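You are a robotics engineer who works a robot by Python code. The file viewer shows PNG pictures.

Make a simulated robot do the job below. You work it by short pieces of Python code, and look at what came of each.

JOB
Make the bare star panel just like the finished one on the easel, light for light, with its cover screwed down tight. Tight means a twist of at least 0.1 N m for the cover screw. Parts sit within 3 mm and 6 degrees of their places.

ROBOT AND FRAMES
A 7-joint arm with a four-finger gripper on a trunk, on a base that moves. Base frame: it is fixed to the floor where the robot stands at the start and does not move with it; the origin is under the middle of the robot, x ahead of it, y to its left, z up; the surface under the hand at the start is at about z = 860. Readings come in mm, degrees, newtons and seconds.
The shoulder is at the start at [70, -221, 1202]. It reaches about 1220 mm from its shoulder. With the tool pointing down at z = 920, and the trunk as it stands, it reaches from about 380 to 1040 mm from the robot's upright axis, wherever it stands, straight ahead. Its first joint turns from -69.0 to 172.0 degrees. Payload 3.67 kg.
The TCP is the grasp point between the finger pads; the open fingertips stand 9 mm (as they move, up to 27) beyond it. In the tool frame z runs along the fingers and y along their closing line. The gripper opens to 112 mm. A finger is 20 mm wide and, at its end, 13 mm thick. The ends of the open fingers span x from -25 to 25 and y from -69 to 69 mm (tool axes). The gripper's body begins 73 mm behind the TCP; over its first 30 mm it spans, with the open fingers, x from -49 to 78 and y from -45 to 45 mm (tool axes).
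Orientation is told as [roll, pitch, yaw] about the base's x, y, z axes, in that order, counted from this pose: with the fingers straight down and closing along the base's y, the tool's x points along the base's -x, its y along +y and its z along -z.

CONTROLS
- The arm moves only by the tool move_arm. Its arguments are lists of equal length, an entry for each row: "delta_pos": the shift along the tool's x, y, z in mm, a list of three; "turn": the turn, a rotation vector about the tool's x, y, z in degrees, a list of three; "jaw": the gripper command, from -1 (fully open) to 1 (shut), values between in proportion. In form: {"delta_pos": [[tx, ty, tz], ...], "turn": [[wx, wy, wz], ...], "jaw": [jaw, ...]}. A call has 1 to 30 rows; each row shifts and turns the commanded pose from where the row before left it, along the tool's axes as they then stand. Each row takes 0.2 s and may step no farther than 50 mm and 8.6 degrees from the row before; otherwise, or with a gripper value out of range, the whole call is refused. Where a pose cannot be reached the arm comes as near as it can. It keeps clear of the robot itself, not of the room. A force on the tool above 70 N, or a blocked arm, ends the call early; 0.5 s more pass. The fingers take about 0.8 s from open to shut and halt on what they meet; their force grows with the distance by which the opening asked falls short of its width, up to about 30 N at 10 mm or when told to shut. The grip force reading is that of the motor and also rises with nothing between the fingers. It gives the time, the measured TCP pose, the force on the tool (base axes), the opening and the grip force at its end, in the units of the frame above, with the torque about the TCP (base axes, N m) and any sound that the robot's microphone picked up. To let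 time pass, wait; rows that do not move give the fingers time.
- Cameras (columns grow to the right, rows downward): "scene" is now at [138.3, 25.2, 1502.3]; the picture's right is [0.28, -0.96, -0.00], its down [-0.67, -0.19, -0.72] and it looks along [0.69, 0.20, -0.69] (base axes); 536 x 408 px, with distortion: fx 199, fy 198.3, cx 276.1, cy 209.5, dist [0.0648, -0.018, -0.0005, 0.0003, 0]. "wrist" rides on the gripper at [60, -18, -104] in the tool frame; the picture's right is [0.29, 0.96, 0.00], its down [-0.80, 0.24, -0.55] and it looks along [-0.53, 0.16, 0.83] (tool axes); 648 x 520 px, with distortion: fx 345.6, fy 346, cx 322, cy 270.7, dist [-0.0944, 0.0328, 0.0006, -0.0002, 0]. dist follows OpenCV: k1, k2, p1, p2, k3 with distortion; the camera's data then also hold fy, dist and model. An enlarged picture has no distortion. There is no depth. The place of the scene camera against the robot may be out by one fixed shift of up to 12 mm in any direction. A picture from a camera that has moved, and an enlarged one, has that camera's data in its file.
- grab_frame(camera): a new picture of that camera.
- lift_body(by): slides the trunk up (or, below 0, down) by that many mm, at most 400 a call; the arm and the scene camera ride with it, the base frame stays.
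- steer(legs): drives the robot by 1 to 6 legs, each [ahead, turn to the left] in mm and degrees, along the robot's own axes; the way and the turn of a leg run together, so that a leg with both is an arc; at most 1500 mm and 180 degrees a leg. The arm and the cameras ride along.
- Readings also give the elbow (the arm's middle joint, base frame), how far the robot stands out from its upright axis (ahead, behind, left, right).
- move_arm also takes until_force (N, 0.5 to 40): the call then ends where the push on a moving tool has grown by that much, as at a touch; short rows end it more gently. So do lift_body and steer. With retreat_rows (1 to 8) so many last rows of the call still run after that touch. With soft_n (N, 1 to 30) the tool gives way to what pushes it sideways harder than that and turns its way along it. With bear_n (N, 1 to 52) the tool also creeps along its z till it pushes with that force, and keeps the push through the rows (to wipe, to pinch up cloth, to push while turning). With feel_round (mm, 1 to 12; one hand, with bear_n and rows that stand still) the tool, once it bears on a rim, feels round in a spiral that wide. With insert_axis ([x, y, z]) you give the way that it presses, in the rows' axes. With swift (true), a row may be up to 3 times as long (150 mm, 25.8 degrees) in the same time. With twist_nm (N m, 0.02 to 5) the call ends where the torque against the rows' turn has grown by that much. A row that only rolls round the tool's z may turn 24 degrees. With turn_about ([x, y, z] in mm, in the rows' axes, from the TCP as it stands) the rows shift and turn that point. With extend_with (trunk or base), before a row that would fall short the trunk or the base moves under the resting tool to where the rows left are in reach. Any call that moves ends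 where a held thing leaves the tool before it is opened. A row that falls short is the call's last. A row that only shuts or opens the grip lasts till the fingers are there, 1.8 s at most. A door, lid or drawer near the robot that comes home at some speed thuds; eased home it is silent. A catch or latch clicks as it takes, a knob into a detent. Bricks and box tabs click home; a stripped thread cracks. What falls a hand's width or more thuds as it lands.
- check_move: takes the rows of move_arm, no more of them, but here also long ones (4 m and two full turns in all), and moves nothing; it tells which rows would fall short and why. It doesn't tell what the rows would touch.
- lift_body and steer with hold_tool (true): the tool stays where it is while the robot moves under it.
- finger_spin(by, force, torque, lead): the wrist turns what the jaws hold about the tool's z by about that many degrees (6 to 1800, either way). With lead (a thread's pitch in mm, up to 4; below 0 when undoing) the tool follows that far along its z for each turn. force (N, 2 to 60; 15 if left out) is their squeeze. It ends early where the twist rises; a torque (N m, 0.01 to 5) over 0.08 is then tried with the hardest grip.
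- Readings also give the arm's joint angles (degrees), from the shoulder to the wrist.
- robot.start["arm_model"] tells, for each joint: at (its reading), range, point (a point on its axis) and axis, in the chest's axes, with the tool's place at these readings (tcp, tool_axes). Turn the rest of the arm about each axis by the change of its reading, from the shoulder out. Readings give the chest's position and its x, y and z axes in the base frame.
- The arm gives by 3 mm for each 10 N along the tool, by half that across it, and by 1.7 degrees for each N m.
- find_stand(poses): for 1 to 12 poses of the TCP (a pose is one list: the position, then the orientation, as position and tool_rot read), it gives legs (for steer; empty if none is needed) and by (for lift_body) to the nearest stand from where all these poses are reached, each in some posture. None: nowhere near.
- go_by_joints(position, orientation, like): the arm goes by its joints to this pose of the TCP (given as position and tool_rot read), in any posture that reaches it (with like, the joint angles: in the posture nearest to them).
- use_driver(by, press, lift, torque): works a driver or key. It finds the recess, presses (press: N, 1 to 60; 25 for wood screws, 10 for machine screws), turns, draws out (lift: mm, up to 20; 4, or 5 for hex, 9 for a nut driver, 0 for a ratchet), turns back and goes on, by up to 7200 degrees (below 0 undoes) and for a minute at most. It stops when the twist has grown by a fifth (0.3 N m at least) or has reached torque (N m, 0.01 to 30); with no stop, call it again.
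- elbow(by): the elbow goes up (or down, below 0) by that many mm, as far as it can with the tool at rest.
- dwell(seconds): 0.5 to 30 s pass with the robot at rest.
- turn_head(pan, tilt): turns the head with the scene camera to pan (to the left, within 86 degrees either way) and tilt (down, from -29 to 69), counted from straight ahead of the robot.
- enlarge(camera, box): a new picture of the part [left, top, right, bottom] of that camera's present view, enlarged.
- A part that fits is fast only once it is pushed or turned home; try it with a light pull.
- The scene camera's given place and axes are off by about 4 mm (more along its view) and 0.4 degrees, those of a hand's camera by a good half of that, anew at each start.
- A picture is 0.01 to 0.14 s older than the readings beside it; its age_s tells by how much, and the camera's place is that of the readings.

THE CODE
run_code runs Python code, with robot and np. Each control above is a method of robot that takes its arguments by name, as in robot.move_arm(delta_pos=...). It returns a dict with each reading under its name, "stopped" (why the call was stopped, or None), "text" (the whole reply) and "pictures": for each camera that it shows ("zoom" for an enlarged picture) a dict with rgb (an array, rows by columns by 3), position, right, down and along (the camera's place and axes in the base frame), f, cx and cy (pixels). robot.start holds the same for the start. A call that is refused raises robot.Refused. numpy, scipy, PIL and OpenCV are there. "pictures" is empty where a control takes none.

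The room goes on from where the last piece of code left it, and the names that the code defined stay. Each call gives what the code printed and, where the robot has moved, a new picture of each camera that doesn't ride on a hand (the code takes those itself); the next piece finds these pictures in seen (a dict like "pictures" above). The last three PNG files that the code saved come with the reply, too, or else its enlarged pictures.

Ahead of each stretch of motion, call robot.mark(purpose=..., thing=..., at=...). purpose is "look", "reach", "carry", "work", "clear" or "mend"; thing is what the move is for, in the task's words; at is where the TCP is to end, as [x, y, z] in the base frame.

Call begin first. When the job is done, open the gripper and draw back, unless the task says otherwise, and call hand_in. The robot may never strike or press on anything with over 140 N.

Request:
begin()

```text
The code runs in /workdir/runs/start0.
time_s: 0.0
position: [513.8, 160.4, 1144.0]
tool_rot: [0.0, -0.1, 0.1]
wrist_force: [0.3, -0.3, 0.0]
torque: [-0.02, -0.02, 0.01]
gripper_width: 112.1
grasp_force: 0.1
joint angles: [158.4, -7.3, 43.7, 114.1, -13.5, -46.0, 52.8]
elbow: [282.3, -128.5, 1668.0]
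trunk travel left (down, up): [-650.0, 190.0]
robot x, y, heading: [-0.1, -5.5, -0.0]
stands out: [582.0, 280.0, 300.0, 300.0]
chest position: [-0.5, 0.8, 1204.9]
chest axes: [[1.0, 0.0, -0.0001], [0.0, 1.0, 0.0001], [0.0001, -0.0001, 1.0]]
head pan, tilt: [16.1, 43.9]
at 0 s; pictures: scene
```

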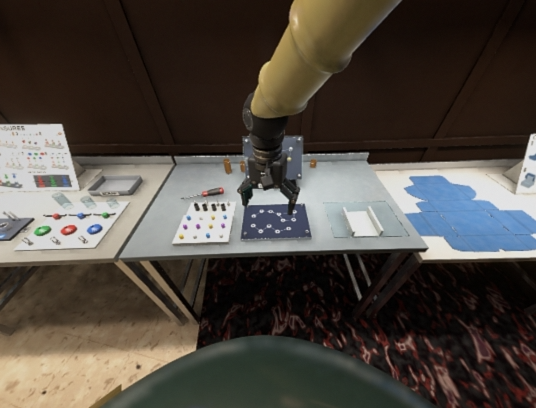

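```python
from PIL import Image
import cv2, json
print({k:v for k,v in robot.start.items() if k not in('pictures','text')})
def save(p,name):
    Image.fromarray(p['rgb']).save(name)
def info(p): return {k:v for k,v in p.items() if k!='rgb'}
r=robot.grab_frame(camera='wrist'); W0=r['pictures']['wrist']; save(W0,'w0.png'); print(info(W0))
r=robot.enlarge(camera='scene',box=[160,170,320,260]); Z0=r['pictures']['zoom']; save(Z0,'z0.png'); print(info(Z0),Z0['rgb'].shape)
r=robot.enlarge(camera='scene',box=[280,170,440,260]); Z1=r['pictures']['zoom']; save(Z1,'z1.png'); print(info(Z1))
```

```text
{'stopped': None, 'time_s': 0.0, 'position': [513.8, 160.4, 1144.0], 'tool_rot': [0.0, -0.1, 0.1], 'wrist_force': [0.3, -0.3, 0.0], 'torque': [-0.02, -0.02, 0.01], 'gripper_width': 112.1, 'grasp_force': 0.1, 'joint angles': [158.4, -7.3, 43.7, 114.1, -13.5, -46.0, 52.8], 'elbow': [282.3, -128.5, 1668.0], 'trunk travel left (down, up)': [-650.0, 190.0], 'robot x, y, heading': [-0.1, -5.5, -0.0], 'stands out': [582.0, 280.0, 300.0, 300.0], 'chest position': [-0.5, 0.8, 1204.9], 'chest axes': [[1.0, 0.0, -0.0001], [0.0, 1.0, 0.0001], [0.0001, -0.0001, 1.0]], 'head pan, tilt': [16.1, 43.9], 'arm_model': {'at': [158.41, -7.33, 43.69, 114.15, -13.54, -45.98, 52.79], 'range': [[-66.0, 170.0], [-23.0, 147.0], [-147.0, 147.0], [2.0, 144.0], [-164.0, 164.0], [-115.0, 115.0], [-172.0, 172.0]], 'point': [[69.8, -136.1, -3.9], [69.8, -221.4, -3.9], [126.8, -201.5, 140.0], [282.9, -130.0, 463.0], [371.4, -27.4, 381.8], [513.3, 159.6, 155.1], [513.4, 159.6, 100.1]], 'axis': [[0.0, -1.0, 0.0001], [0.9299, 0.0, -0.3678], [0.3648, 0.1276, 0.9223], [-0.6763, 0.7171, 0.1682], [0.4347, 0.573, -0.6948], [0.7967, -0.6044, 0.0001], [0.0002, 0.0001, -1.0]], 'slides': [False, False, False, False, False, False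, False], 'tcp': [513.4, 159.6, -66.4], 'tool_axes': [[-1.0, -0.0004, -0.0002], [-0.0004, 1.0, 0.0001], [0.0002, 0.0001, -1.0]]}}
{'position': array([ 453. ,  140.3, 1246.4]), 'right': array([-2.880e-01,  9.577e-01, -7.000e-04]), 'down': array([0.797 , 0.24  , 0.5542]), 'along': array([ 0.5309,  0.1591, -0.8324]), 'f': 345.6, 'cx': 322.0, 'cy': 270.7, 'fy': 346.0, 'dist': array([-0.0944,  0.0328,  0.0006, -0.0002,  0.    ]), 'model': 'radial', 'age_s': 0.023}
{'position': array([ 138.3,   25.2, 1502.3]), 'right': array([ 2.768e-01, -9.609e-01, -1.000e-04]), 'down': array([-0.6669, -0.192 , -0.72  ]), 'along': array([ 0.6919,  0.1994, -0.694 ]), 'f': 676.3, 'cx': 387.2, 'cy': 185.5, 'age_s': 0.039} (408, 536, 3)
{'position': array([ 138.3,   25.2, 1502.3]), 'right': array([ 2.768e-01, -9.609e-01, -1.000e-04]), 'down': array([-0.6669, -0.192 , -0.72  ]), 'along': array([ 0.6919,  0.1994, -0.694 ]), 'f': 690.2, 'cx': -13.6, 'cy': 185.2, 'age_s': 0.039}
at 0 s; pictures: w0.png, z0.png, z1.png
```

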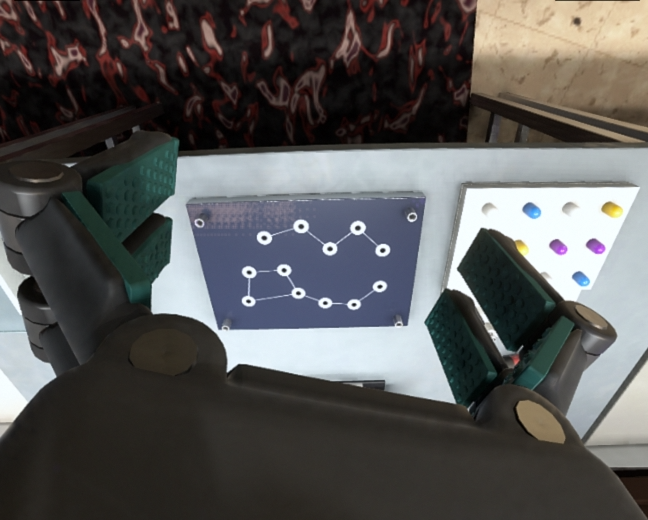

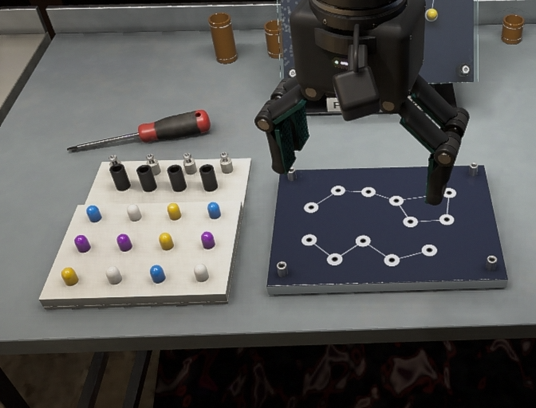

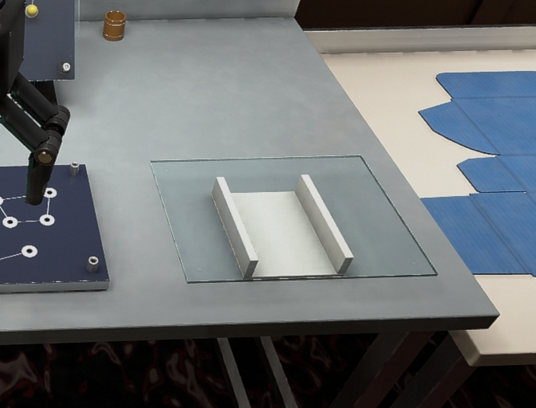

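```python
r=robot.enlarge(camera='scene',box=[168,185,248,250]); Za=r['pictures']['zoom']; save(Za,'za.png'); print(info(Za))
r=robot.enlarge(camera='scene',box=[235,190,320,250]); Zb=r['pictures']['zoom']; save(Zb,'zb.png'); print(info(Zb))
r=robot.enlarge(camera='scene',box=[225,125,325,200]); Zc=r['pictures']['zoom']; save(Zc,'zc.png'); print(info(Zc))
```

```text
{'position': array([ 138.3,   25.2, 1502.3]), 'right': array([ 2.768e-01, -9.609e-01, -1.000e-04]), 'down': array([-0.6669, -0.192 , -0.72  ]), 'along': array([ 0.6919,  0.1994, -0.694 ]), 'f': 1249.9, 'cx': 689.7, 'cy': 153.9, 'age_s': 0.039}
{'position': array([ 138.3,   25.2, 1502.3]), 'right': array([ 2.768e-01, -9.609e-01, -1.000e-04]), 'down': array([-0.6669, -0.192 , -0.72  ]), 'along': array([ 0.6919,  0.1994, -0.694 ]), 'f': 1259.1, 'cx': 259.1, 'cy': 137.5, 'age_s': 0.039}
{'position': array([ 138.3,   25.2, 1502.3]), 'right': array([ 2.768e-01, -9.609e-01, -1.000e-04]), 'down': array([-0.6669, -0.192 , -0.72  ]), 'along': array([ 0.6919,  0.1994, -0.694 ]), 'f': 1071.1, 'cx': 273.6, 'cy': 455.3, 'age_s': 0.039}
at 0 s; pictures: za.png, zb.png, zc.png
```

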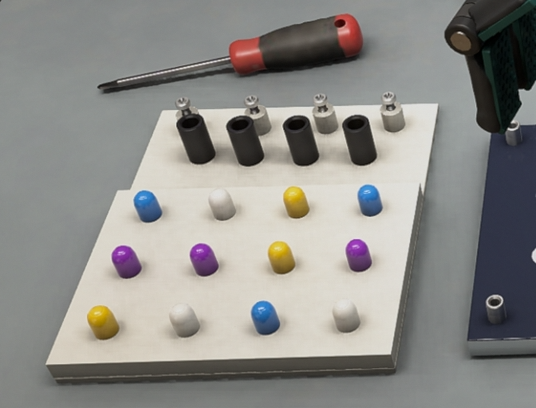

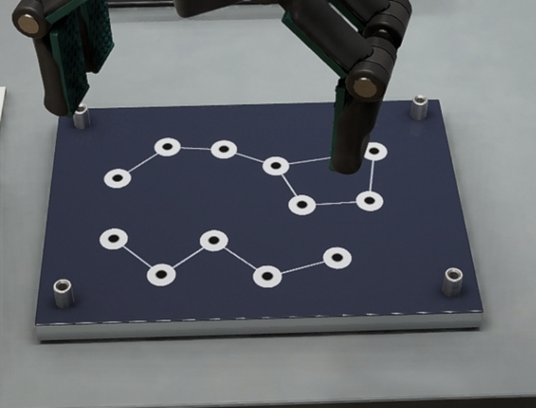

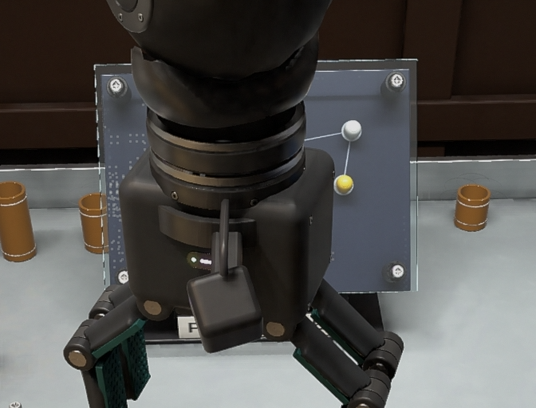

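```python
from scipy.spatial.transform import Rotation as Rot
from scipy.optimize import least_squares
def ray(p,u,v):
    if 'dist' in p and p.get('dist') is not None:
        K=np.array([[p['f'],0,p['cx']],[0,p.get('fy',p['f']),p['cy']],[0,0,1.]])
        x,y=cv2.undistortPointsIter(np.array([[[u,v]]],float),K,np.array(p['dist'],float),None,None,(3,100,1e-10))[0,0]
    else:
        x=(u-p['cx'])/p['f']; y=(v-p['cy'])/p['f']
    d=x*np.array(p['right'])+y*np.array(p['down'])+np.array(p['along'])
    return np.array(p['position'],float), d/np.linalg.norm(d)
def onz(p,u,v,z):
    o,d=ray(p,u,v); return o+d*(z-o[2])/d[2]
def proj(p,X):
    X=np.atleast_2d(np.array(X,float))-p['position']
    c=np.stack([X@p['right'],X@p['down'],X@p['along']],1)
    x=c[:,0]/c[:,2]; y=c[:,1]/c[:,2]
    if 'dist' in p and p.get('dist') is not None:
        k1,k2,p1,p2,k3=p['dist']; r2=x*x+y*y; s=1+k1*r2+k2*r2*r2+k3*r2**3
        x,y=x*s+2*p1*x*y+p2*(r2+2*x*x), y*s+p1*(r2+2*y*y)+2*p2*x*y
    return np.stack([p['f']*x+p['cx'],p.get('fy',p['f'])*y+p['cy']],1).squeeze()
def tri(obs):
    A=np.zeros((3,3));b=np.zeros(3);rs=[]
    for p,u,v in obs:
        o,d=ray(p,u,v);M=np.eye(3)-np.outer(d,d);A+=M;b+=M@o;rs.append((o,M))
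    X=np.linalg.solve(A,b);return X,[round(float(np.linalg.norm(M@(X-o))),2) for o,M in rs]
def zoom(cam,box,name=None):
    p=robot.enlarge(camera=cam,box=[int(b) for b in box])['pictures']['zoom']
    if name: save(p,name)
    return p
np.set_printoptions(precision=2,suppress=True,linewidth=150)
Wa=zoom('wrist',[175,165,435,350],'wa.png'); print(info(Wa),Wa['rgb'].shape)
Wb=zoom('wrist',[440,170,648,340],'wb.png'); print(info(Wb))
Zd=zoom('scene',[325,190,415,250],'zd.png'); print(info(Zd))
```

```text
{'position': array([ 453. ,  140.3, 1246.4]), 'right': array([-0.29,  0.96, -0.  ]), 'down': array([0.8 , 0.24, 0.55]), 'along': array([ 0.53,  0.16, -0.83]), 'f': 842.4, 'cx': 367.3, 'cy': 293.3, 'age_s': 0.023} (520, 648, 3)
{'position': array([ 453. ,  140.3, 1246.4]), 'right': array([-0.29,  0.96, -0.  ]), 'down': array([0.8 , 0.24, 0.55]), 'along': array([ 0.53,  0.16, -0.83]), 'f': 975.9, 'cx': -337.1, 'cy': 308.1, 'age_s': 0.023}
{'position': array([ 138.3,   25.2, 1502.3]), 'right': array([ 0.28, -0.96, -0.  ]), 'down': array([-0.67, -0.19, -0.72]), 'along': array([ 0.69,  0.2 , -0.69]), 'f': 1230.4, 'cx': -300.4, 'cy': 139.3, 'age_s': 0.039}
at 0 s; pictures: wa.png, wb.png, zd.png
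```

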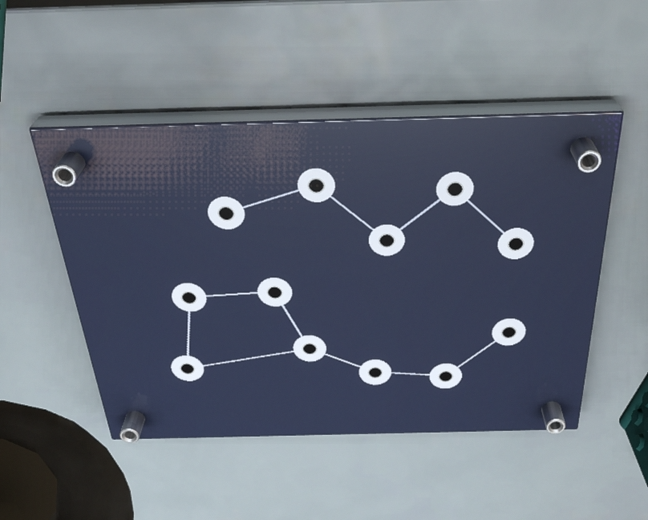

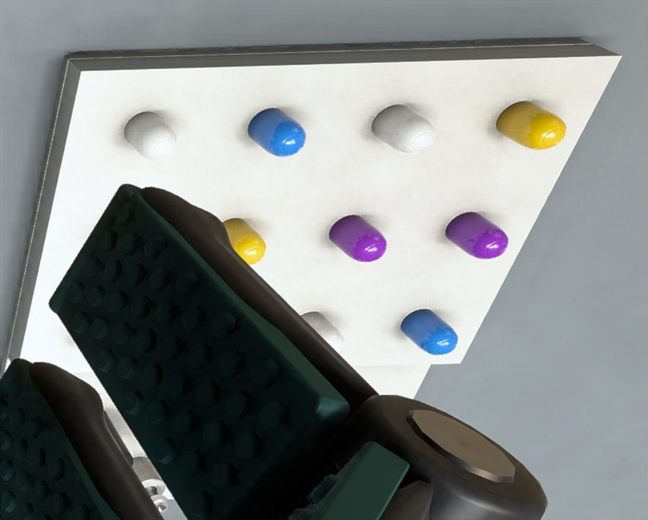

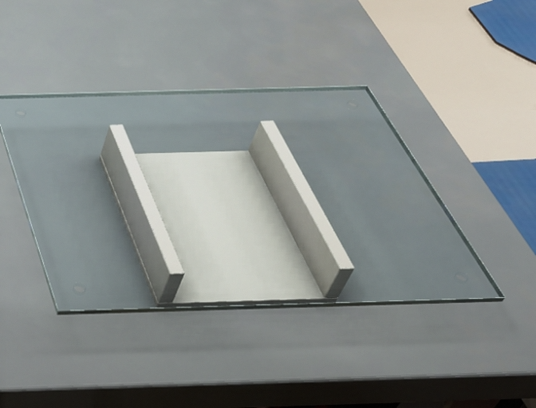

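```python
def refine_dark(p,u,v,r=6):
    g=p['rgb'].astype(float).mean(2)
    for _ in range(3):
        u0,v0=int(round(u)),int(round(v))
        yy,xx=np.mgrid[v0-r:v0+r+1,u0-r:u0+r+1]
        w=g[v0-r:v0+r+1,u0-r:u0+r+1]
        m=((xx-u)**2+(yy-v)**2)<=r*r
        ww=np.clip(np.percentile(w[m],90)*0.75-w,0,None)*m
        u,v=(ww*xx).sum()/ww.sum(),(ww*yy).sum()/ww.sum()
    return u,v
def refine_ring(p,u,v,R=24):
    g=p['rgb'].astype(np.float32).mean(2)
    u0,v0=int(u),int(v)
    w=g[v0-R:v0+R+1,u0-R:u0+R+1]
    w=cv2.resize(w,None,fx=4,fy=4,interpolation=cv2.INTER_CUBIC)
    th=(np.percentile(w,95)+np.percentile(w,25))/2
    m=(w>th).astype(np.uint8)
    from scipy import ndimage as ndi
    m=ndi.binary_fill_holes(m).astype(np.uint8)
    m=cv2.morphologyEx(m,cv2.MORPH_OPEN,cv2.getStructuringElement(cv2.MORPH_ELLIPSE,(25,25)))
    lab,n=ndi.label(m); l=lab[4*R+2,4*R+2]
    cy,cx=ndi.center_of_mass(lab==l)
    return u0-R+(cx+.5)/4-.5, v0-R+(cy+.5)/4-.5
# sockets: (scene Zb),(wrist Wa)
S={'A1':((117,178),(509,332)),'A2':((167,147),(445,376)),'A3':((223,149),(375,372)),'A4':((275,165),(309,348)),
'A5':((302,205),(274,292)),'A6':((369,201),(189,297)),'A7':((374,151),(187,368)),
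'B1':((113,239),(516,243)),'B2':((161,274),(455,188)),'B3':((213,240),(386,240)),'B4':((267,276),(316,185)),'B5':((337,258),(226,213))}
sock_obs={}
for k,(a,b) in S.items():
    a2=refine_ring(Zb,*a,R=18) if k!='A7' else a; b2=refine_ring(Wa,*b)
    sock_obs[k]=[(Zb,*a2),(Wa,*b2)]
    print(k,np.array(a2),np.array(b2),*tri(sock_obs[k]))
posts={'FL':((80,108),(556,426)),'FR':((420,101),(129,434)),'NL':((62,286),(589,161)),'NR':((454,274),(64,176))}
for k,(a,b) in posts.items(): print(k,*tri([(Zb,*a),(Wa,*b)]))
for k,(a,b) in {'cNL':((35,323),(622,112)),'cNR':((484,311),(30,128)),'cFR':((438,99),(112,438))}.items(): print(k,*tri([(Zb,*a),(Wa,*b)]))
for k,(a,b) in {'tNL':((47,364),(620,55)),'tNR':((393,354),(80,71)),'tML':((117,190),(461,363))}.items(): print(k,*tri([(Za,*a),(Wb,*b)]))
```

```text
A1 [117.1  178.02] [508.34 331.48] [674.48 279.74 901.26] [1.64, 1.64]
A2 [166.98 146.56] [445.21 375.47] [709.05 257.19 903.98] [2.27, 2.27]
A3 [223.45 148.99] [374.71 371.64] [727.64 223.76 892.03] [2.95, 2.95]
A4 [275.41 165.55] [309.22 347.87] [732.13 187.68 880.3 ] [3.22, 3.22]
A5 [301.59 204.54] [274.33 291.61] [703.2  161.17 878.13] [3.2, 3.2]
A6 [369.11 200.53] [188.64 296.84] [725.23 118.63 871.09] [3.26, 3.26]
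A7 [374 151] [187.04 367.75] [780.01 126.43 864.26] [3.26, 3.26]
B1 [113.26 238.52] [515.29 243.04] [628.98 265.86 894.23] [1.69, 1.69]
B2 [160.89 274.38] [454.45 188.35] [612.38 228.5  889.57] [2.16, 2.16]
B3 [213.42 240.21] [386.3  239.63] [649.49 206.11 888.01] [2.66, 2.66]
B4 [266.97 276.12] [315.81 184.74] [633.97 165.79 882.38] [2.89, 2.89]
B5 [336.83 257.48] [225.78 212.5 ] [665.19 127.42 876.75] [3.17, 3.17]
FL [703.77 314.04 929.94] [0.88, 0.88]
FR [835.35 102.89 870.52] [2.59, 2.59]
NL [575.08 277.2  905.77] [1.32, 1.32]
NR [663.44  51.02 886.19] [3.36, 3.36]
cNL [554.69 287.73 890.64] [0.88, 0.88]
cNR [652.53  28.62 869.49] [3.83, 3.83]
cFR [855.76  91.77 857.14] [2.87, 2.87]
tNL [468.77 524.55 885.4 ] [0.97, 0.97]
tNR [531.61 326.66 890.3 ] [1.26, 1.26]
tML [605.58 568.12 888.86] [1.15, 1.15]
at 0 s; pictures: none, as the robot has not moved
```

```python
zoom('scene',[232,160,308,218],'g.png')
Ze=zoom('scene',[186,186,236,224],'ze.png')
S0=robot.start['pictures']['scene']
for z in (860,872):
    print('z',z)
    for k,(a,b) in {'cNL':((35,323),(622,112)),'cNR':((484,311),(30,128)),'cFR':((438,99),(112,438))}.items(): print(k,onz(Zb,*a,z),onz(Wa,*b,z))
for k in S: print(k,onz(*sock_obs[k][0],872),onz(*sock_obs[k][1],872))
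for k,(a,b) in {'tNL':((47,364),(620,55)),'tNR':((393,354),(80,71)),'tML':((117,190),(461,363))}.items(): print(k,onz(Za,*a,880),onz(Wb,*b,880))
print('cover',[onz(Zd,*a,890) for a in [(57,312),(504,298),(367,86)]])
print('driver',onz(Za,100,87,865),onz(Za,360,34,875))
print('table edge',onz(Z0,0,341,860),onz(Z0,535,324,860),onz(Z1,498,316,860),onz(Z1,295,17,860))
```

```text
z 860
cNL [575.34 299.87 860.  ] [563.53 301.46 860.  ]
cNR [664.17  26.26 860.  ] [654.16  28.82 860.  ]
cFR [856.7  90.9 860. ] [848.89  93.16 860.  ]
z 872
cNL [567.17 294.74 872.  ] [560.1  296.45 872.  ]
cNR [654.35  26.24 872.  ] [647.92  32.28 872.  ]
cFR [843.28  89.68 872.  ] [836.59  94.62 872.  ]
A1 [700.1  290.26 872.  ] [693.58 293.47 872.  ]
A2 [739.46 267.09 872.  ] [732.93 270.68 872.  ]
A3 [748.28 227.5  872.  ] [741.87 231.33 872.  ]
A4 [742.49 187.36 872.  ] [736.17 191.36 872.  ]
A5 [711.27 160.11 872.  ] [705.05 164.08 872.  ]
A6 [727.72 116.57 872.  ] [721.57 120.9  872.  ]
A7 [776.04 123.69 872.  ] [769.89 128.53 872.  ]
B1 [646.67 272.79 872.  ] [640.18 275.7  872.  ]
B2 [626.21 232.08 872.  ] [619.87 235.1  872.  ]
B3 [663.7  208.25 872.  ] [657.36 211.67 872.  ]
B4 [643.84 165.61 872.  ] [637.67 169.15 872.  ]
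B5 [671.75 125.85 872.  ] [665.62 129.81 872.  ]
tNL [472.34 530.1  880.  ] [468.66 528.94 880.  ]
tNR [537.73 330.3  880.  ] [534.12 333.51 880.  ]
tML [613.51 577.31 880.  ] [608.47 577.08 880.  ]
cover [array([660.97, -56.94, 890.  ]), array([ 750.53, -327.72,  890.  ]), array([ 942.8 , -264.38,  890.  ])]
driver [718.8 669.9 865. ] [823.78 498.29 875.  ]
table edge [422.34 552.34 860.  ] [608.36 -12.9  860.  ] [ 734.33 -399.56  860.  ] [1349.85 -202.01  860.  ]
at 0 s; pictures: g.png, ze.png
```

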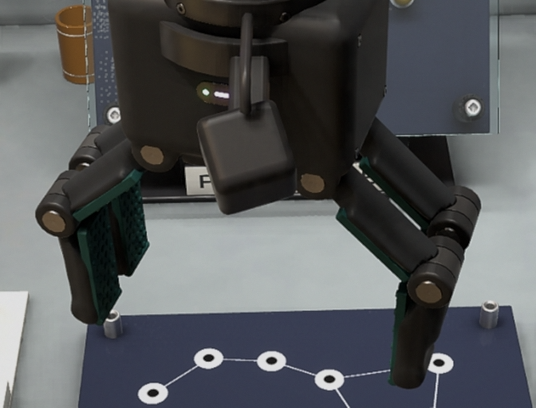

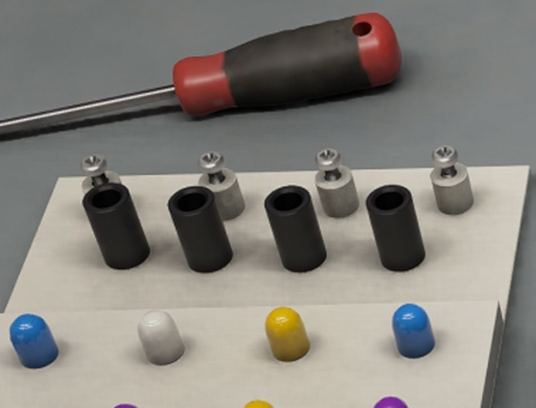

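```python
def Rtool(rpy):
    return Rot.from_euler('xyz',rpy,degrees=True).as_matrix()@np.diag([-1.,1,-1])
P0=np.array(robot.start['position']);R0=Rtool(robot.start['tool_rot'])
def intool_y(p,u,v,y,P,R):
    o,d=ray(p,u,v); o=R.T@(o-P); d=R.T@d
    return o+d*(y-o[1])/d[1]
Fa=zoom('wrist',[60,110,260,310],'fa.png'); Fb=zoom('wrist',[400,215,620,420],'fb.png')
print(info(Fa),info(Fb))
print(R0.T@(W0['position']-P0),R0.T@W0['right'],R0.T@W0['down'],R0.T@W0['along'])
for uv in [(178,138),(175,195),(170,217),(168,258)]: print(uv,intool_y(W0,*uv,-56,P0,R0))
for uv in [(482,228),(457,268),(445,289),(424,321)]: print(uv,intool_y(W0,*uv,56,P0,R0))
```

```text
{'position': array([ 453. ,  140.3, 1246.4]), 'right': array([-0.29,  0.96, -0.  ]), 'down': array([0.8 , 0.24, 0.55]), 'along': array([ 0.53,  0.16, -0.83]), 'f': 848.3, 'cx': 741.7, 'cy': 418.9, 'age_s': 0.023} {'position': array([ 453. ,  140.3, 1246.4]), 'right': array([-0.29,  0.96, -0.  ]), 'down': array([0.8 , 0.24, 0.55]), 'along': array([ 0.53,  0.16, -0.83]), 'f': 823.2, 'cx': -148.4, 'cy': 141.0, 'age_s': 0.023}
[  60.66  -19.99 -102.51] [0.29 0.96 0.  ] [-0.8   0.24 -0.55] [-0.53  0.16  0.83]
(178, 138) [ 25.68 -56.     6.61]
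(175, 195) [  5.65 -56.     8.15]
(170, 217) [ -1.2  -56.     4.62]
(168, 258) [-18.75 -56.     5.18]
(482, 228) [22.28 56.   15.58]
(457, 268) [ 2.54 56.   16.29]
(445, 289) [-8.43 56.   15.85]
(424, 321) [-28.46  56.    16.87]
at 0 s; pictures: fa.png, fb.png
```

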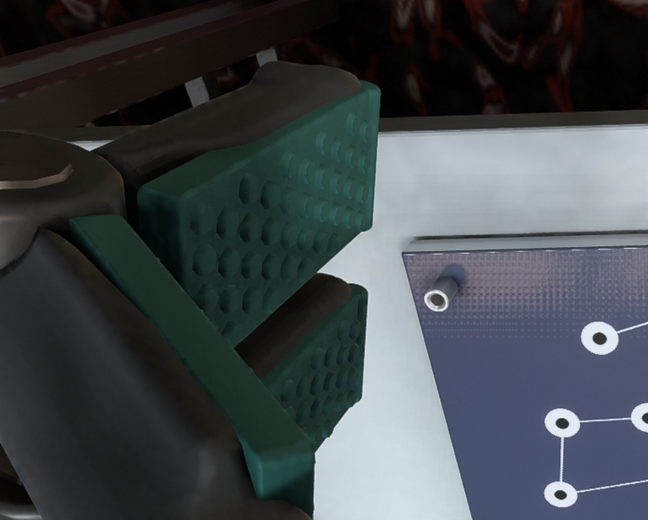

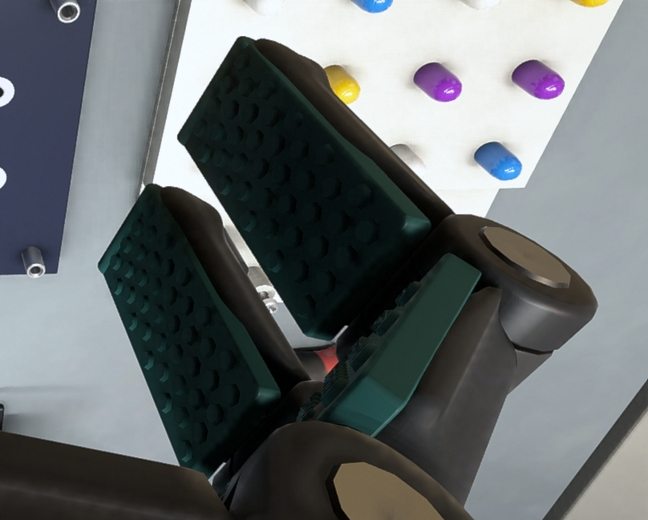

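```python
YAW=18.4
ex=np.array([np.cos(np.radians(YAW)),np.sin(np.radians(YAW)),0]); ey=np.array([-ex[1],ex[0],0]); ez=np.array([0,0,1.])
def rpy(R): return Rot.from_matrix(R@np.diag([-1.,1,-1])).as_euler('xyz',degrees=True)
def Rdown(yaw): return Rtool([0,0,yaw])
def jaw_of(w): return float(np.clip(1-2*w/112.,-1,1))
st={'r':robot.start,'P':P0.copy(),'R':R0.copy(),'w':112.}
LOG=[]
def upd(r,P=None,R=None,w=None,quiet=False):
    st['r']=r; st['Pm']=np.array(r['position']); st['Rm']=Rtool(r['tool_rot'])
    if P is None or r['stopped']: st['P']=st['Pm'].copy(); st['R']=st['Rm'].copy()
    else: st['P']=np.array(P,float); st['R']=R.copy()
    if w is not None: st['w']=w
    LOG.append({k:v for k,v in r.items() if k!='pictures'})
    if not quiet: print('t',r['time_s'],'pos',r['position'],'rot',r['tool_rot'],'F',r['wrist_force'],'T',r['torque'],'w',r['gripper_width'],'g',r['grasp_force'],'stop',r['stopped'],'| cmd',st['P'])
    return r
def rows_from(poses,P=None,R=None):
    P=st['P'] if P is None else P; R=st['R'] if R is None else R
    dp=[];tu=[];jw=[]
    for Pn,Rn,w in poses:
        dp.append([float(x) for x in R.T@(np.array(Pn)-P)]); tu.append([float(x) for x in Rot.from_matrix(R.T@Rn).as_rotvec(degrees=True)]); jw.append(jaw_of(w))
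        P=np.array(Pn,float);R=Rn
    return dict(delta_pos=dp,turn=tu,jaw=jw)
def slerp(Ra,Rb,s): return Ra@Rot.from_rotvec(Rot.from_matrix(Ra.T@Rb).as_rotvec()*s).as_matrix()
def sm(s,a=0,b=1):
    s=np.clip((s-a)/(b-a),0,1); return s*s*(3-2*s)
def plan(pts,R1=None,w1=None,vmax=42,acc=14,blend=30,rwin=(0,1),wwin=(0,1),P=None,R=None,w=None,rmax=7.5):
    # polyline with rounded corners, trapezoid speed; turn and opening change on the way
    P=st['P'] if P is None else P; R=st['R'] if R is None else R; w=st['w'] if w is None else w
    R1=R if R1 is None else R1; w1=w if w1 is None else w1
    pts=[np.array(P,float)]+[np.array(p,float) for p in pts]
    dense=[pts[0]]
    for i in range(1,len(pts)-1):
        a,b,c=pts[i-1],pts[i],pts[i+1]; la=np.linalg.norm(b-a); lc=np.linalg.norm(c-b)
        ra=min(blend,la*(0.5 if i>1 else 0.8)); rc=min(blend,lc*(0.5 if i<len(pts)-2 else 0.8))
        p0=b+(a-b)/la*ra; p2=b+(c-b)/lc*rc
        for t in np.linspace(0,1,15): dense.append((1-t)**2*p0+2*t*(1-t)*b+t*t*p2)
    dense.append(pts[-1]); dense=np.array(dense)
    s=np.r_[0,np.cumsum(np.linalg.norm(np.diff(dense,axis=0),axis=1))]; L=s[-1]
    for n in range(1,200):
        k=np.arange(n); v=np.minimum(np.minimum((k+.6)*acc,(n-k-.4)*acc),vmax)
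        if v.sum()<L: continue
        f=np.cumsum(v)/v.sum(); tt=(k+1)/n
        Rs=[slerp(R,R1,0.5*sm(x,*rwin)+0.5*np.clip((x-rwin[0])/(rwin[1]-rwin[0]),0,1)) for x in tt]
        d=[np.degrees(Rot.from_matrix(a.T@b).magnitude()) for a,b in zip([R]+Rs[:-1],Rs)]
        if max(d)<=rmax: break
    out=[]
    for i in range(n):
        p=np.array([np.interp(f[i]*L,s,dense[:,j]) for j in range(3)])
        out.append((p,Rs[i],w+(w1-w)*float(np.clip((tt[i]-wwin[0])/(wwin[1]-wwin[0]),0,1))))
    return out
def run(poses,quiet=False,**kw):
    for i in range(0,len(poses),30):
        ch=poses[i:i+30]
        r=robot.move_arm(**rows_from(ch),**kw); upd(r,*ch[-1],quiet=quiet)
        if r['stopped']: print(r['text']); break
    return r
def check(poses,**k):
    r=robot.check_move(**rows_from(poses,**k)); return r['text']
VIEWS={}
def snap(name,cam='wrist'):
    r=robot.grab_frame(camera=cam); p=r['pictures'][cam]; p['P']=np.array(st['r']['position']); p['R']=Rtool(st['r']['tool_rot']); VIEWS[name]=p; save(p,name+'.png'); return p
Lpix={(0,0):(103,331),(0,1):(186,329),(0,2):(266,326),(0,3):(346,324),(1,0):(128,270),(1,1):(205,268),(1,2):(282,265),(1,3):(358,263),(2,0):(149,214),(2,1):(223,212),(2,2):(297,210),(2,3):(370,208)}
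for k,v in Lpix.items(): print(k,onz(Za,*v,880))
print('spacers',[onz(Za,*v,872) for v in [(201,156),(249,158),(305,157),(362,157)]])
print('holders',[onz(Za,*v,872) for v in [(260,129),(327,127),(393,126)]])
print(check([(np.array([540,400,1060.]),Rdown(YAW),112),(np.array([500,510,910.]),Rdown(YAW),112),(np.array([690,560,910.]),Rdown(YAW),112),(np.array([770,128,910.]),Rdown(YAW),112),(np.array([660,50,910.]),Rdown(YAW),112)]))
```

```text
(0, 0) [503.78 512.46 880.  ]
(0, 1) [519.53 463.44 880.  ]
(0, 2) [535.52 416.5  880.  ]
(0, 3) [550.85 368.98 880.  ]
(1, 0) [551.81 526.9  880.  ]
(1, 1) [567.27 479.42 880.  ]
(1, 2) [583.56 432.23 880.  ]
(1, 3) [598.95 385.06 880.  ]
(2, 0) [599.61 542.67 880.  ]
(2, 1) [615.27 495.08 880.  ]
(2, 2) [630.98 447.34 880.  ]
(2, 3) [646.54 400.11 880.  ]
spacers [array([666.49, 546.34, 872.  ]), array([674.27, 511.8 , 872.  ]), array([686.43, 473.34, 872.  ]), array([697.86, 433.64, 872.  ])]
holders [array([704.05, 520.05, 872.  ]), array([719.79, 473.32, 872.  ]), array([734.36, 426.66, 872.  ])]
would fall short: row 2, 3, 4 (row 2: joint 2 at its end (1 is at the shoulder); short by 13.0 mm and 0.0 degrees; another posture of the arm reaches the last pose; with extend_with the robot looks for a place from which the rows are in reach)
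at 0 s; pictures: scene
```

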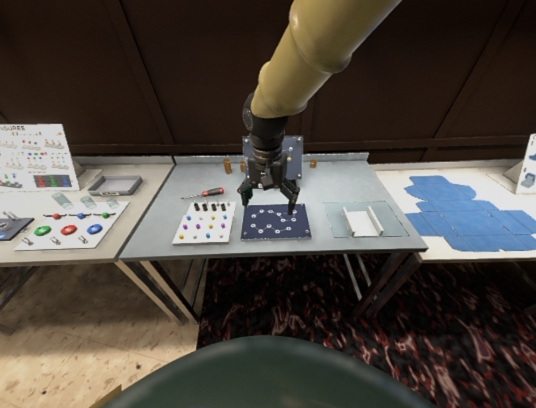

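```python
def T(u,v,z): return u*ex+v*ey+z*ez
def uv(X): X=np.array(X); return np.array([X@ex,X@ey,X[2]])
def Rhor(yaw,pitch=-90,roll=0): return Rtool([0,pitch,yaw])@Rot.from_euler('z',roll,degrees=True).as_matrix()
print(Rhor(0,-90,90))
tasks=[(T(660,250,1060),Rdown(YAW)),(T(640,330,905),Rdown(YAW)),(T(830,330,905),Rdown(YAW)),(T(640,170,905),Rdown(YAW)),(T(810,-160,905),Rdown(YAW)),(T(640,-160,905),Rdown(YAW)),(T(640,90,905),Rdown(YAW)),(T(810,90,905),Rdown(YAW))]
for th in (12,18.4,25,32):
    Q=Rot.from_euler('z',-th,degrees=True).as_matrix()
    base=[(Q@p,Q@R,112) for p,R in tasks]
    print(th,'down:',check(base))
    for roll in (90,-90):
        ps=[(Q@T(640,-160,1000),Q@Rdown(YAW),112),(Q@T(560,-405,960),Q@Rhor(YAW,-90,roll),112),(Q@T(560,-405,892),Q@Rhor(YAW,-90,roll),112),(Q@T(625,-405,892),Q@Rhor(YAW,-90,roll),112),(Q@T(635,-34,903),Q@Rhor(YAW,-90,roll),112),(Q@T(570,-34,903),Q@Rhor(YAW,-90,roll),112)]
        print('   roll',roll,check(ps))
print(robot.find_stand(poses=[[float(x) for x in list(p)+list(rpy(R))] for p,R in tasks])['text'])
```

```text
[[-0.  0.  1.]
 [ 1.  0.  0.]
 [-0.  1. -0.]]
12 down: every row is in reach
   roll 90 every row is in reach
   roll -90 would fall short: row 2, 3, 4, 5 (row 2: joint 4, 5 at its end (1 is at the shoulder); short by 92.0 mm and 42.0 degrees; another posture of the arm reaches the last pose; with extend_with the robot looks for a place from which the rows are in reach)
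18.4 down: every row is in reach
   roll 90 every row is in reach
   roll -90 would fall short: row 2, 3, 4, 5 (row 2: joint 4 at its end (1 is at the shoulder); short by 123.0 mm and 56.0 degrees; another posture of the arm reaches the last pose; with extend_with the robot looks for a place from which the rows are in reach)
25 down: every row is in reach
   roll 90 would fall short: row 2 (row 2: joint 4 at its end (1 is at the shoulder); short by 105.0 mm and 49.0 degrees; another posture of the arm reaches the last pose; with extend_with the robot looks for a place from which the rows are in reach)
   roll -90 would fall short: row 2, 3, 4, 5 (row 2: joint 4 at its end (1 is at the shoulder); short by 145.0 mm and 67.0 degrees; another posture of the arm reaches the last pose; with extend_with the robot looks for a place from which the rows are in reach)
32 down: every row is in reach
   roll 90 would fall short: row 2, 3 (row 2: joint 4 at its end (1 is at the shoulder); short by 140.0 mm and 65.0 degrees; another posture of the arm reaches the last pose; with extend_with the robot looks for a place from which the rows are in reach)
   roll -90 would fall short: row 2, 3, 4, 5, 6 (row 2: joint 4 at its end (1 is at the shoulder); short by 164.0 mm and 76.0 degrees; another posture of the arm reaches the last pose; with extend_with the robot looks for a place from which the rows are in reach)
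legs: [[0.0, 45.0], [106.1, 0.0], [0.0, -30.0]]
by: 0.0
at 0 s; pictures: scene
```

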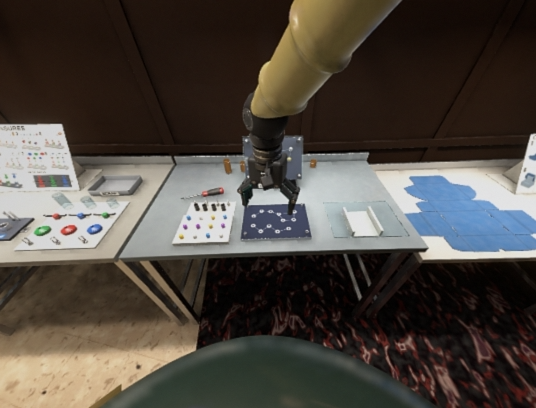

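```python
W0['P']=P0;W0['R']=R0;VIEWS['w0']=W0
robot.mark(purpose='reach',thing='lights on the tray',at=[436,316,1144])
r=robot.steer(legs=[[0,18.4]]); upd(r); print(r['text'])
W1=snap('w1')
E=zoom('scene',[280,125,390,205],'e.png')
```

```text
t 1.5 pos [439.0, 312.2, 1146.8] rot [0.0, 0.0, 18.4] F [0.3, 0.1, -0.8] T [0.03, 0.01, 0.01] w 112.1 g 0.0 stop None | cmd [ 439.   312.2 1146.8]
time_s: 1.5
position: [439.0, 312.2, 1146.8]
tool_rot: [0.0, 0.0, 18.4]
wrist_force: [0.3, 0.1, -0.8]
torque: [0.03, 0.01, 0.01]
gripper_width: 112.1
grasp_force: 0.0
joint angles: [158.6, -7.2, 43.7, 114.0, -13.5, -46.3, 52.7]
elbow: [308.0, -39.1, 1668.9]
trunk travel left (down, up): [-650.0, 190.0]
robot x, y, heading: [2.1, -1.9, 18.3]
stands out: [582.0, 280.0, 300.0, 300.0]
chest position: [-0.3, 0.3, 1204.9]
chest axes: [[0.9496, 0.3134, -0.0002], [-0.3134, 0.9496, 0.0006], [0.0004, -0.0005, 1.0]]
head pan, tilt: [16.1, 43.9]
at 2 s; pictures: scene, w1.png, e.png
```

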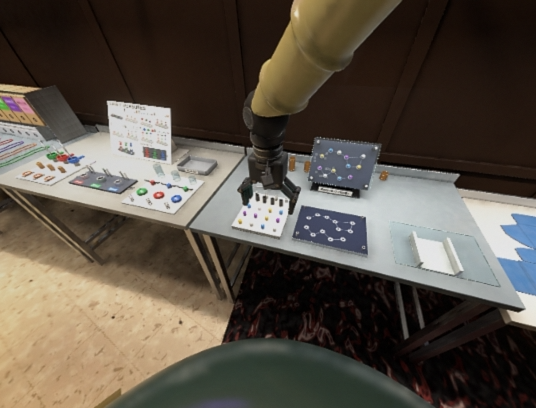

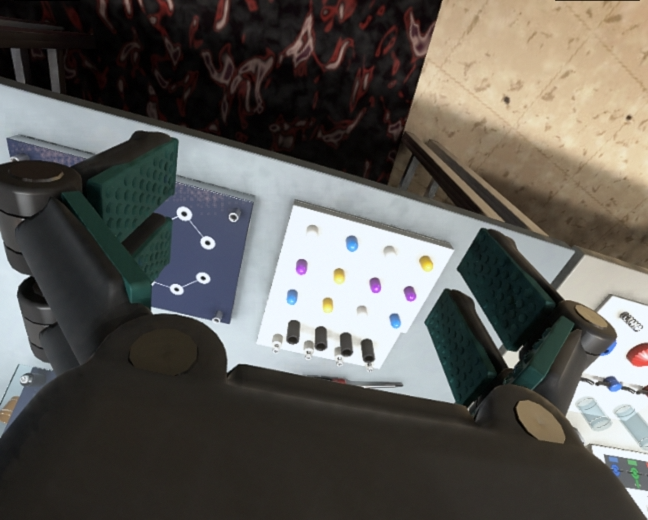

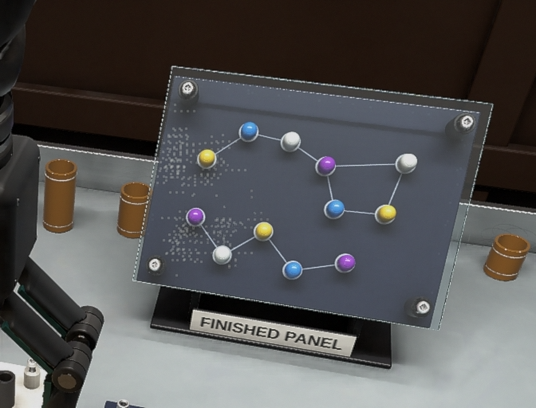

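```python
S1=seen['scene']
E2=zoom('scene',[305,133,385,195],'e2.png')
Wc=zoom('wrist',[250,190,465,400],'wc.png')
Wd=zoom('wrist',[150,180,270,330],'wd.png')
Ze1=zoom('scene',[288,198,378,262]); Zf1=zoom('scene',[384,212,508,296]); Zg1=zoom('scene',[226,184,300,244])
print(info(Wc))
```

```text
{'position': array([ 386.4,  275.9, 1249.2]), 'right': array([-0.57,  0.82, -0.  ]), 'down': array([0.68, 0.48, 0.55]), 'along': array([ 0.45,  0.32, -0.83]), 'f': 835.2, 'cx': 234.7, 'cy': 198.9, 'age_s': 0.03}
at 2 s; pictures: e2.png, wc.png, wd.png
```

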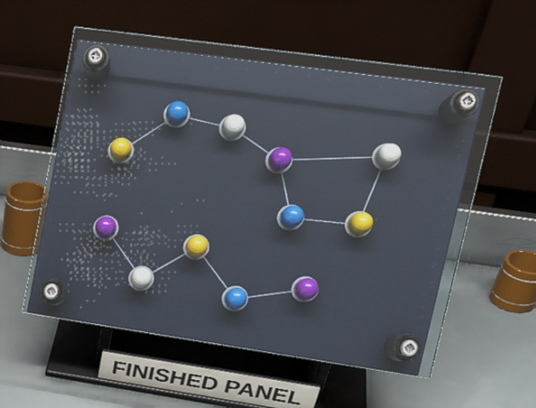

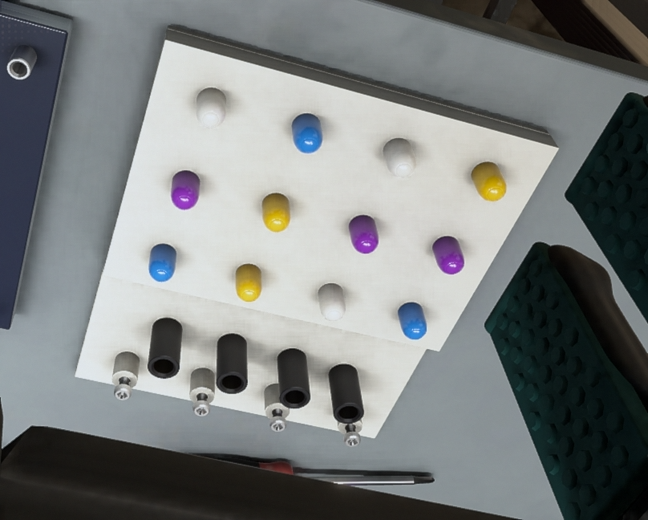

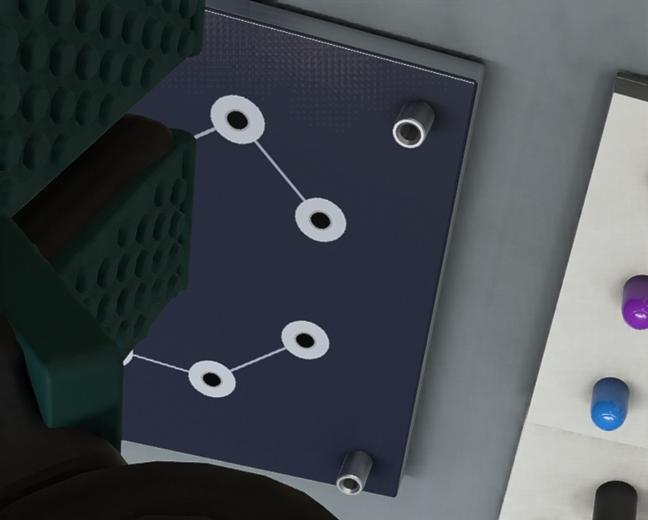

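```python
for p in (Wa,Wb,Fa,Fb): p['P']=P0;p['R']=R0
for p in (Wc,Wd): p['P']=W1['P'];p['R']=W1['R']
for k,a in {'B2':(237,119),'B1':(320,219),'A1':(305,340),'A2':(212,379)}.items():
    a=refine_ring(Wd,*a,R=34); sock_obs[k].append((Wd,*a)); X,e=tri(sock_obs[k][1:]); print(k,X,uv(X),e)
for k,(a,b) in {'NL':((589,161),(409,133)),'FL':((556,426),(349,485)),'cNL':((622,112),(476,82)),'cFL':((579,429),(397,496))}.items():
    X,e=tri([(Wa,*a),(Wd,*b)]); print(k,X,uv(X),e)
for k,(a,b) in {'tNL':((620,55),(558,148)),'tNR':((80,71),(165,40)),'tML':((461,363),(440,351))}.items():
    X,e=tri([(Wb,*a),(Wc,*b)]); print(k,X,uv(X),e)
# dome centres
for k,(a,b) in {'00':((547,131),(492,187)),'02':((287,138),(307,139)),'10':((490,243),(451,262)),'11':((369,246),(365,240)),'20':((441,340),(413,327))}.items():
    X,e=tri([(Wb,*a),(Wc,*b)]); print(k,X,uv(X),e)
print(W1['R'].T@(W1['position']-W1['P']),W1['R'].T@W1['right'],W1['R'].T@W1['along'])
```

```text
B2 [621.93 236.26 867.72] [664.71  27.87 867.72] [0.15, 0.15]
B1 [642.4  277.27 867.88] [697.08  60.32 867.88] [0.15, 0.15]
A1 [696.26 295.17 868.02] [753.83  60.3  868.02] [0.11, 0.11]
A2 [735.9  272.07 868.16] [784.15  25.87 868.16] [0.08, 0.08]
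NL [583.54 287.92 883.24] [644.59  89.01 883.24] [0.25, 0.25]
FL [739.99 339.75 885.33] [809.4   88.81 885.33] [0.17, 0.17]
cNL [561.83 298.81 866.61] [627.43 106.2  866.61] [0.2, 0.2]
cFL [750.9  362.91 868.55] [827.06 107.33 868.55] [0.38, 0.38]
tNL [469.58 540.75 869.33] [616.26 364.88 869.33] [0.57, 0.57]
tNR [536.92 339.65 868.77] [616.68 152.8  868.77] [0.34, 0.34]
tML [612.84 589.04 870.18] [767.44 365.48 870.18] [0.22, 0.22]
00 [501.12 516.86 888.95] [638.65 332.26 888.95] [0.15, 0.15]
02 [533.5  422.26 887.57] [639.51 232.27 887.57] [0.3, 0.3]
10 [549.42 533.77 888.06] [689.81 333.06 888.06] [0.2, 0.2]
11 [565.28 486.05 887.63] [689.8  282.77 887.63] [0.05, 0.05]
20 [596.11 547.19 890.07] [738.35 331.05 890.07] [0.03, 0.03]
[  61.37  -17.84 -102.4 ] [0.28 0.96 0.  ] [-0.53  0.16  0.83]
at 2 s; pictures: none, as the robot has not moved
```

```python
tgt=T(639.5,182,965)
robot.mark(purpose='reach',thing='white light',at=[float(x) for x in tgt])
r=run(plan([T(630,181,1030),tgt],Rdown(YAW),28,blend=50,wwin=(0,0.7)))
print(r['text'])
W2=snap('w2')
print(W2['R'].T@(W2['position']-W2['P']),st['R'].T@(W2['position']-st['P']))
G2=zoom('scene',[235,175,315,245],'g2.png')
```

```text
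t 4.5 pos [549.1, 373.5, 962.6] rot [0.0, 0.0, 18.4] F [-0.1, 0.3, 0.2] T [0.0, 0.03, 0.04] w 27.6 g 0.0 stop None | cmd [549.36 374.55 965.  ]
time_s: 4.5
position: [549.1, 373.5, 962.6]
tool_rot: [0.0, 0.0, 18.4]
wrist_force: [-0.1, 0.3, 0.2]
torque: [0.0, 0.03, 0.04]
gripper_width: 27.6
grasp_force: 0.0
joint angles: [136.4, -15.4, 34.3, 100.2, -22.1, -37.7, 52.8]
elbow: [432.4, 78.2, 1540.4]
joints allow a turn about the tool's z of: [0.0, -260.0]
trunk travel left (down, up): [-650.0, 190.0]
robot x, y, heading: [2.1, -1.9, 18.2]
stands out: [707.0, 280.0, 300.0, 304.0]
chest position: [-0.2, 1.1, 1205.2]
chest axes: [[0.95, 0.3123, -0.0004], [-0.3123, 0.95, 0.0], [0.0004, 0.0001, 1.0]]
head pan, tilt: [16.1, 43.9]
[  61.69  -16.58 -103.4 ] [  62.26  -17.49 -101.  ]
at 4 s; pictures: scene, w2.png, g2.png
```

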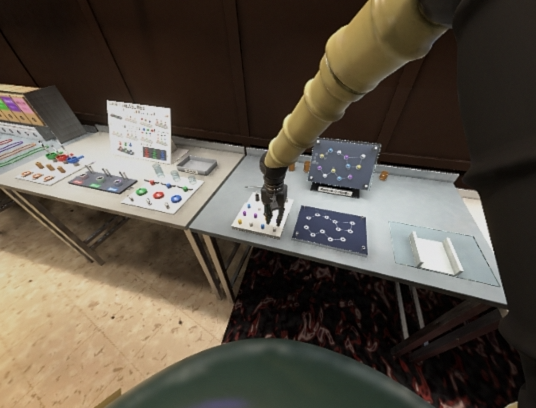

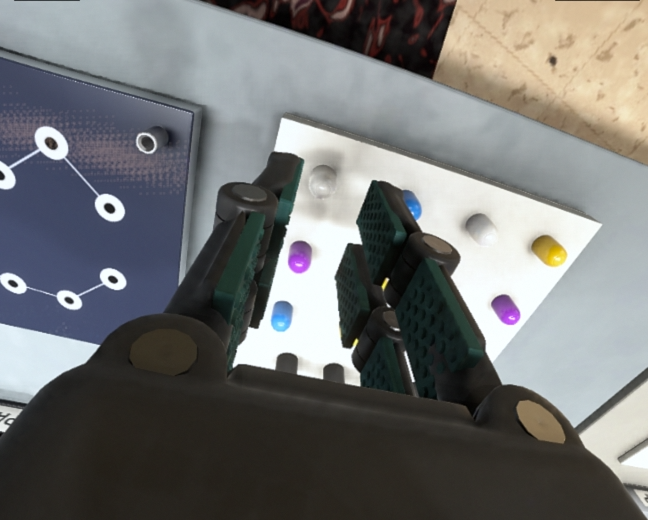

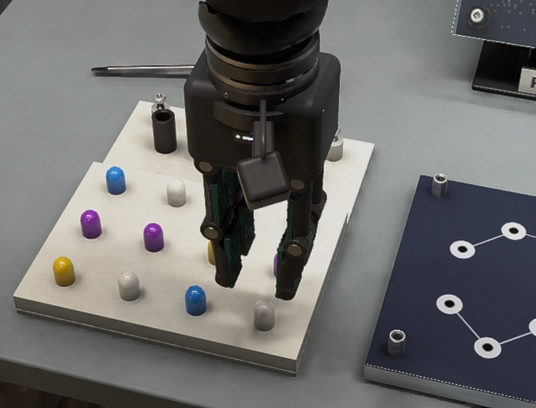

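```python
def wz(box,name=None):
    p=zoom('wrist',box,name); p['P']=np.array(st['r']['position']); p['R']=Rtool(st['r']['tool_rot']); return p
Fc=wz([235,140,425,360],'fc.png')
We=wz([0,100,210,320],'we.png')
Wf=wz([400,150,620,340],'wf.png')
print(info(Fc),Fc['rgb'].shape)
```

```text
{'position': array([ 495.8,  338.3, 1066. ]), 'right': array([-0.57,  0.82, -0.  ]), 'down': array([0.68, 0.48, 0.55]), 'along': array([ 0.45,  0.32, -0.83]), 'f': 802.1, 'cx': 304.7, 'cy': 309.8, 'age_s': 0.038, 'P': array([549.1, 373.5, 962.6]), 'R': array([[-0.95, -0.32,  0.  ],
       [-0.32,  0.95,  0.  ],
       [ 0.  ,  0.  , -1.  ]])} (520, 648, 3)
at 4 s; pictures: fc.png, we.png, wf.png
```

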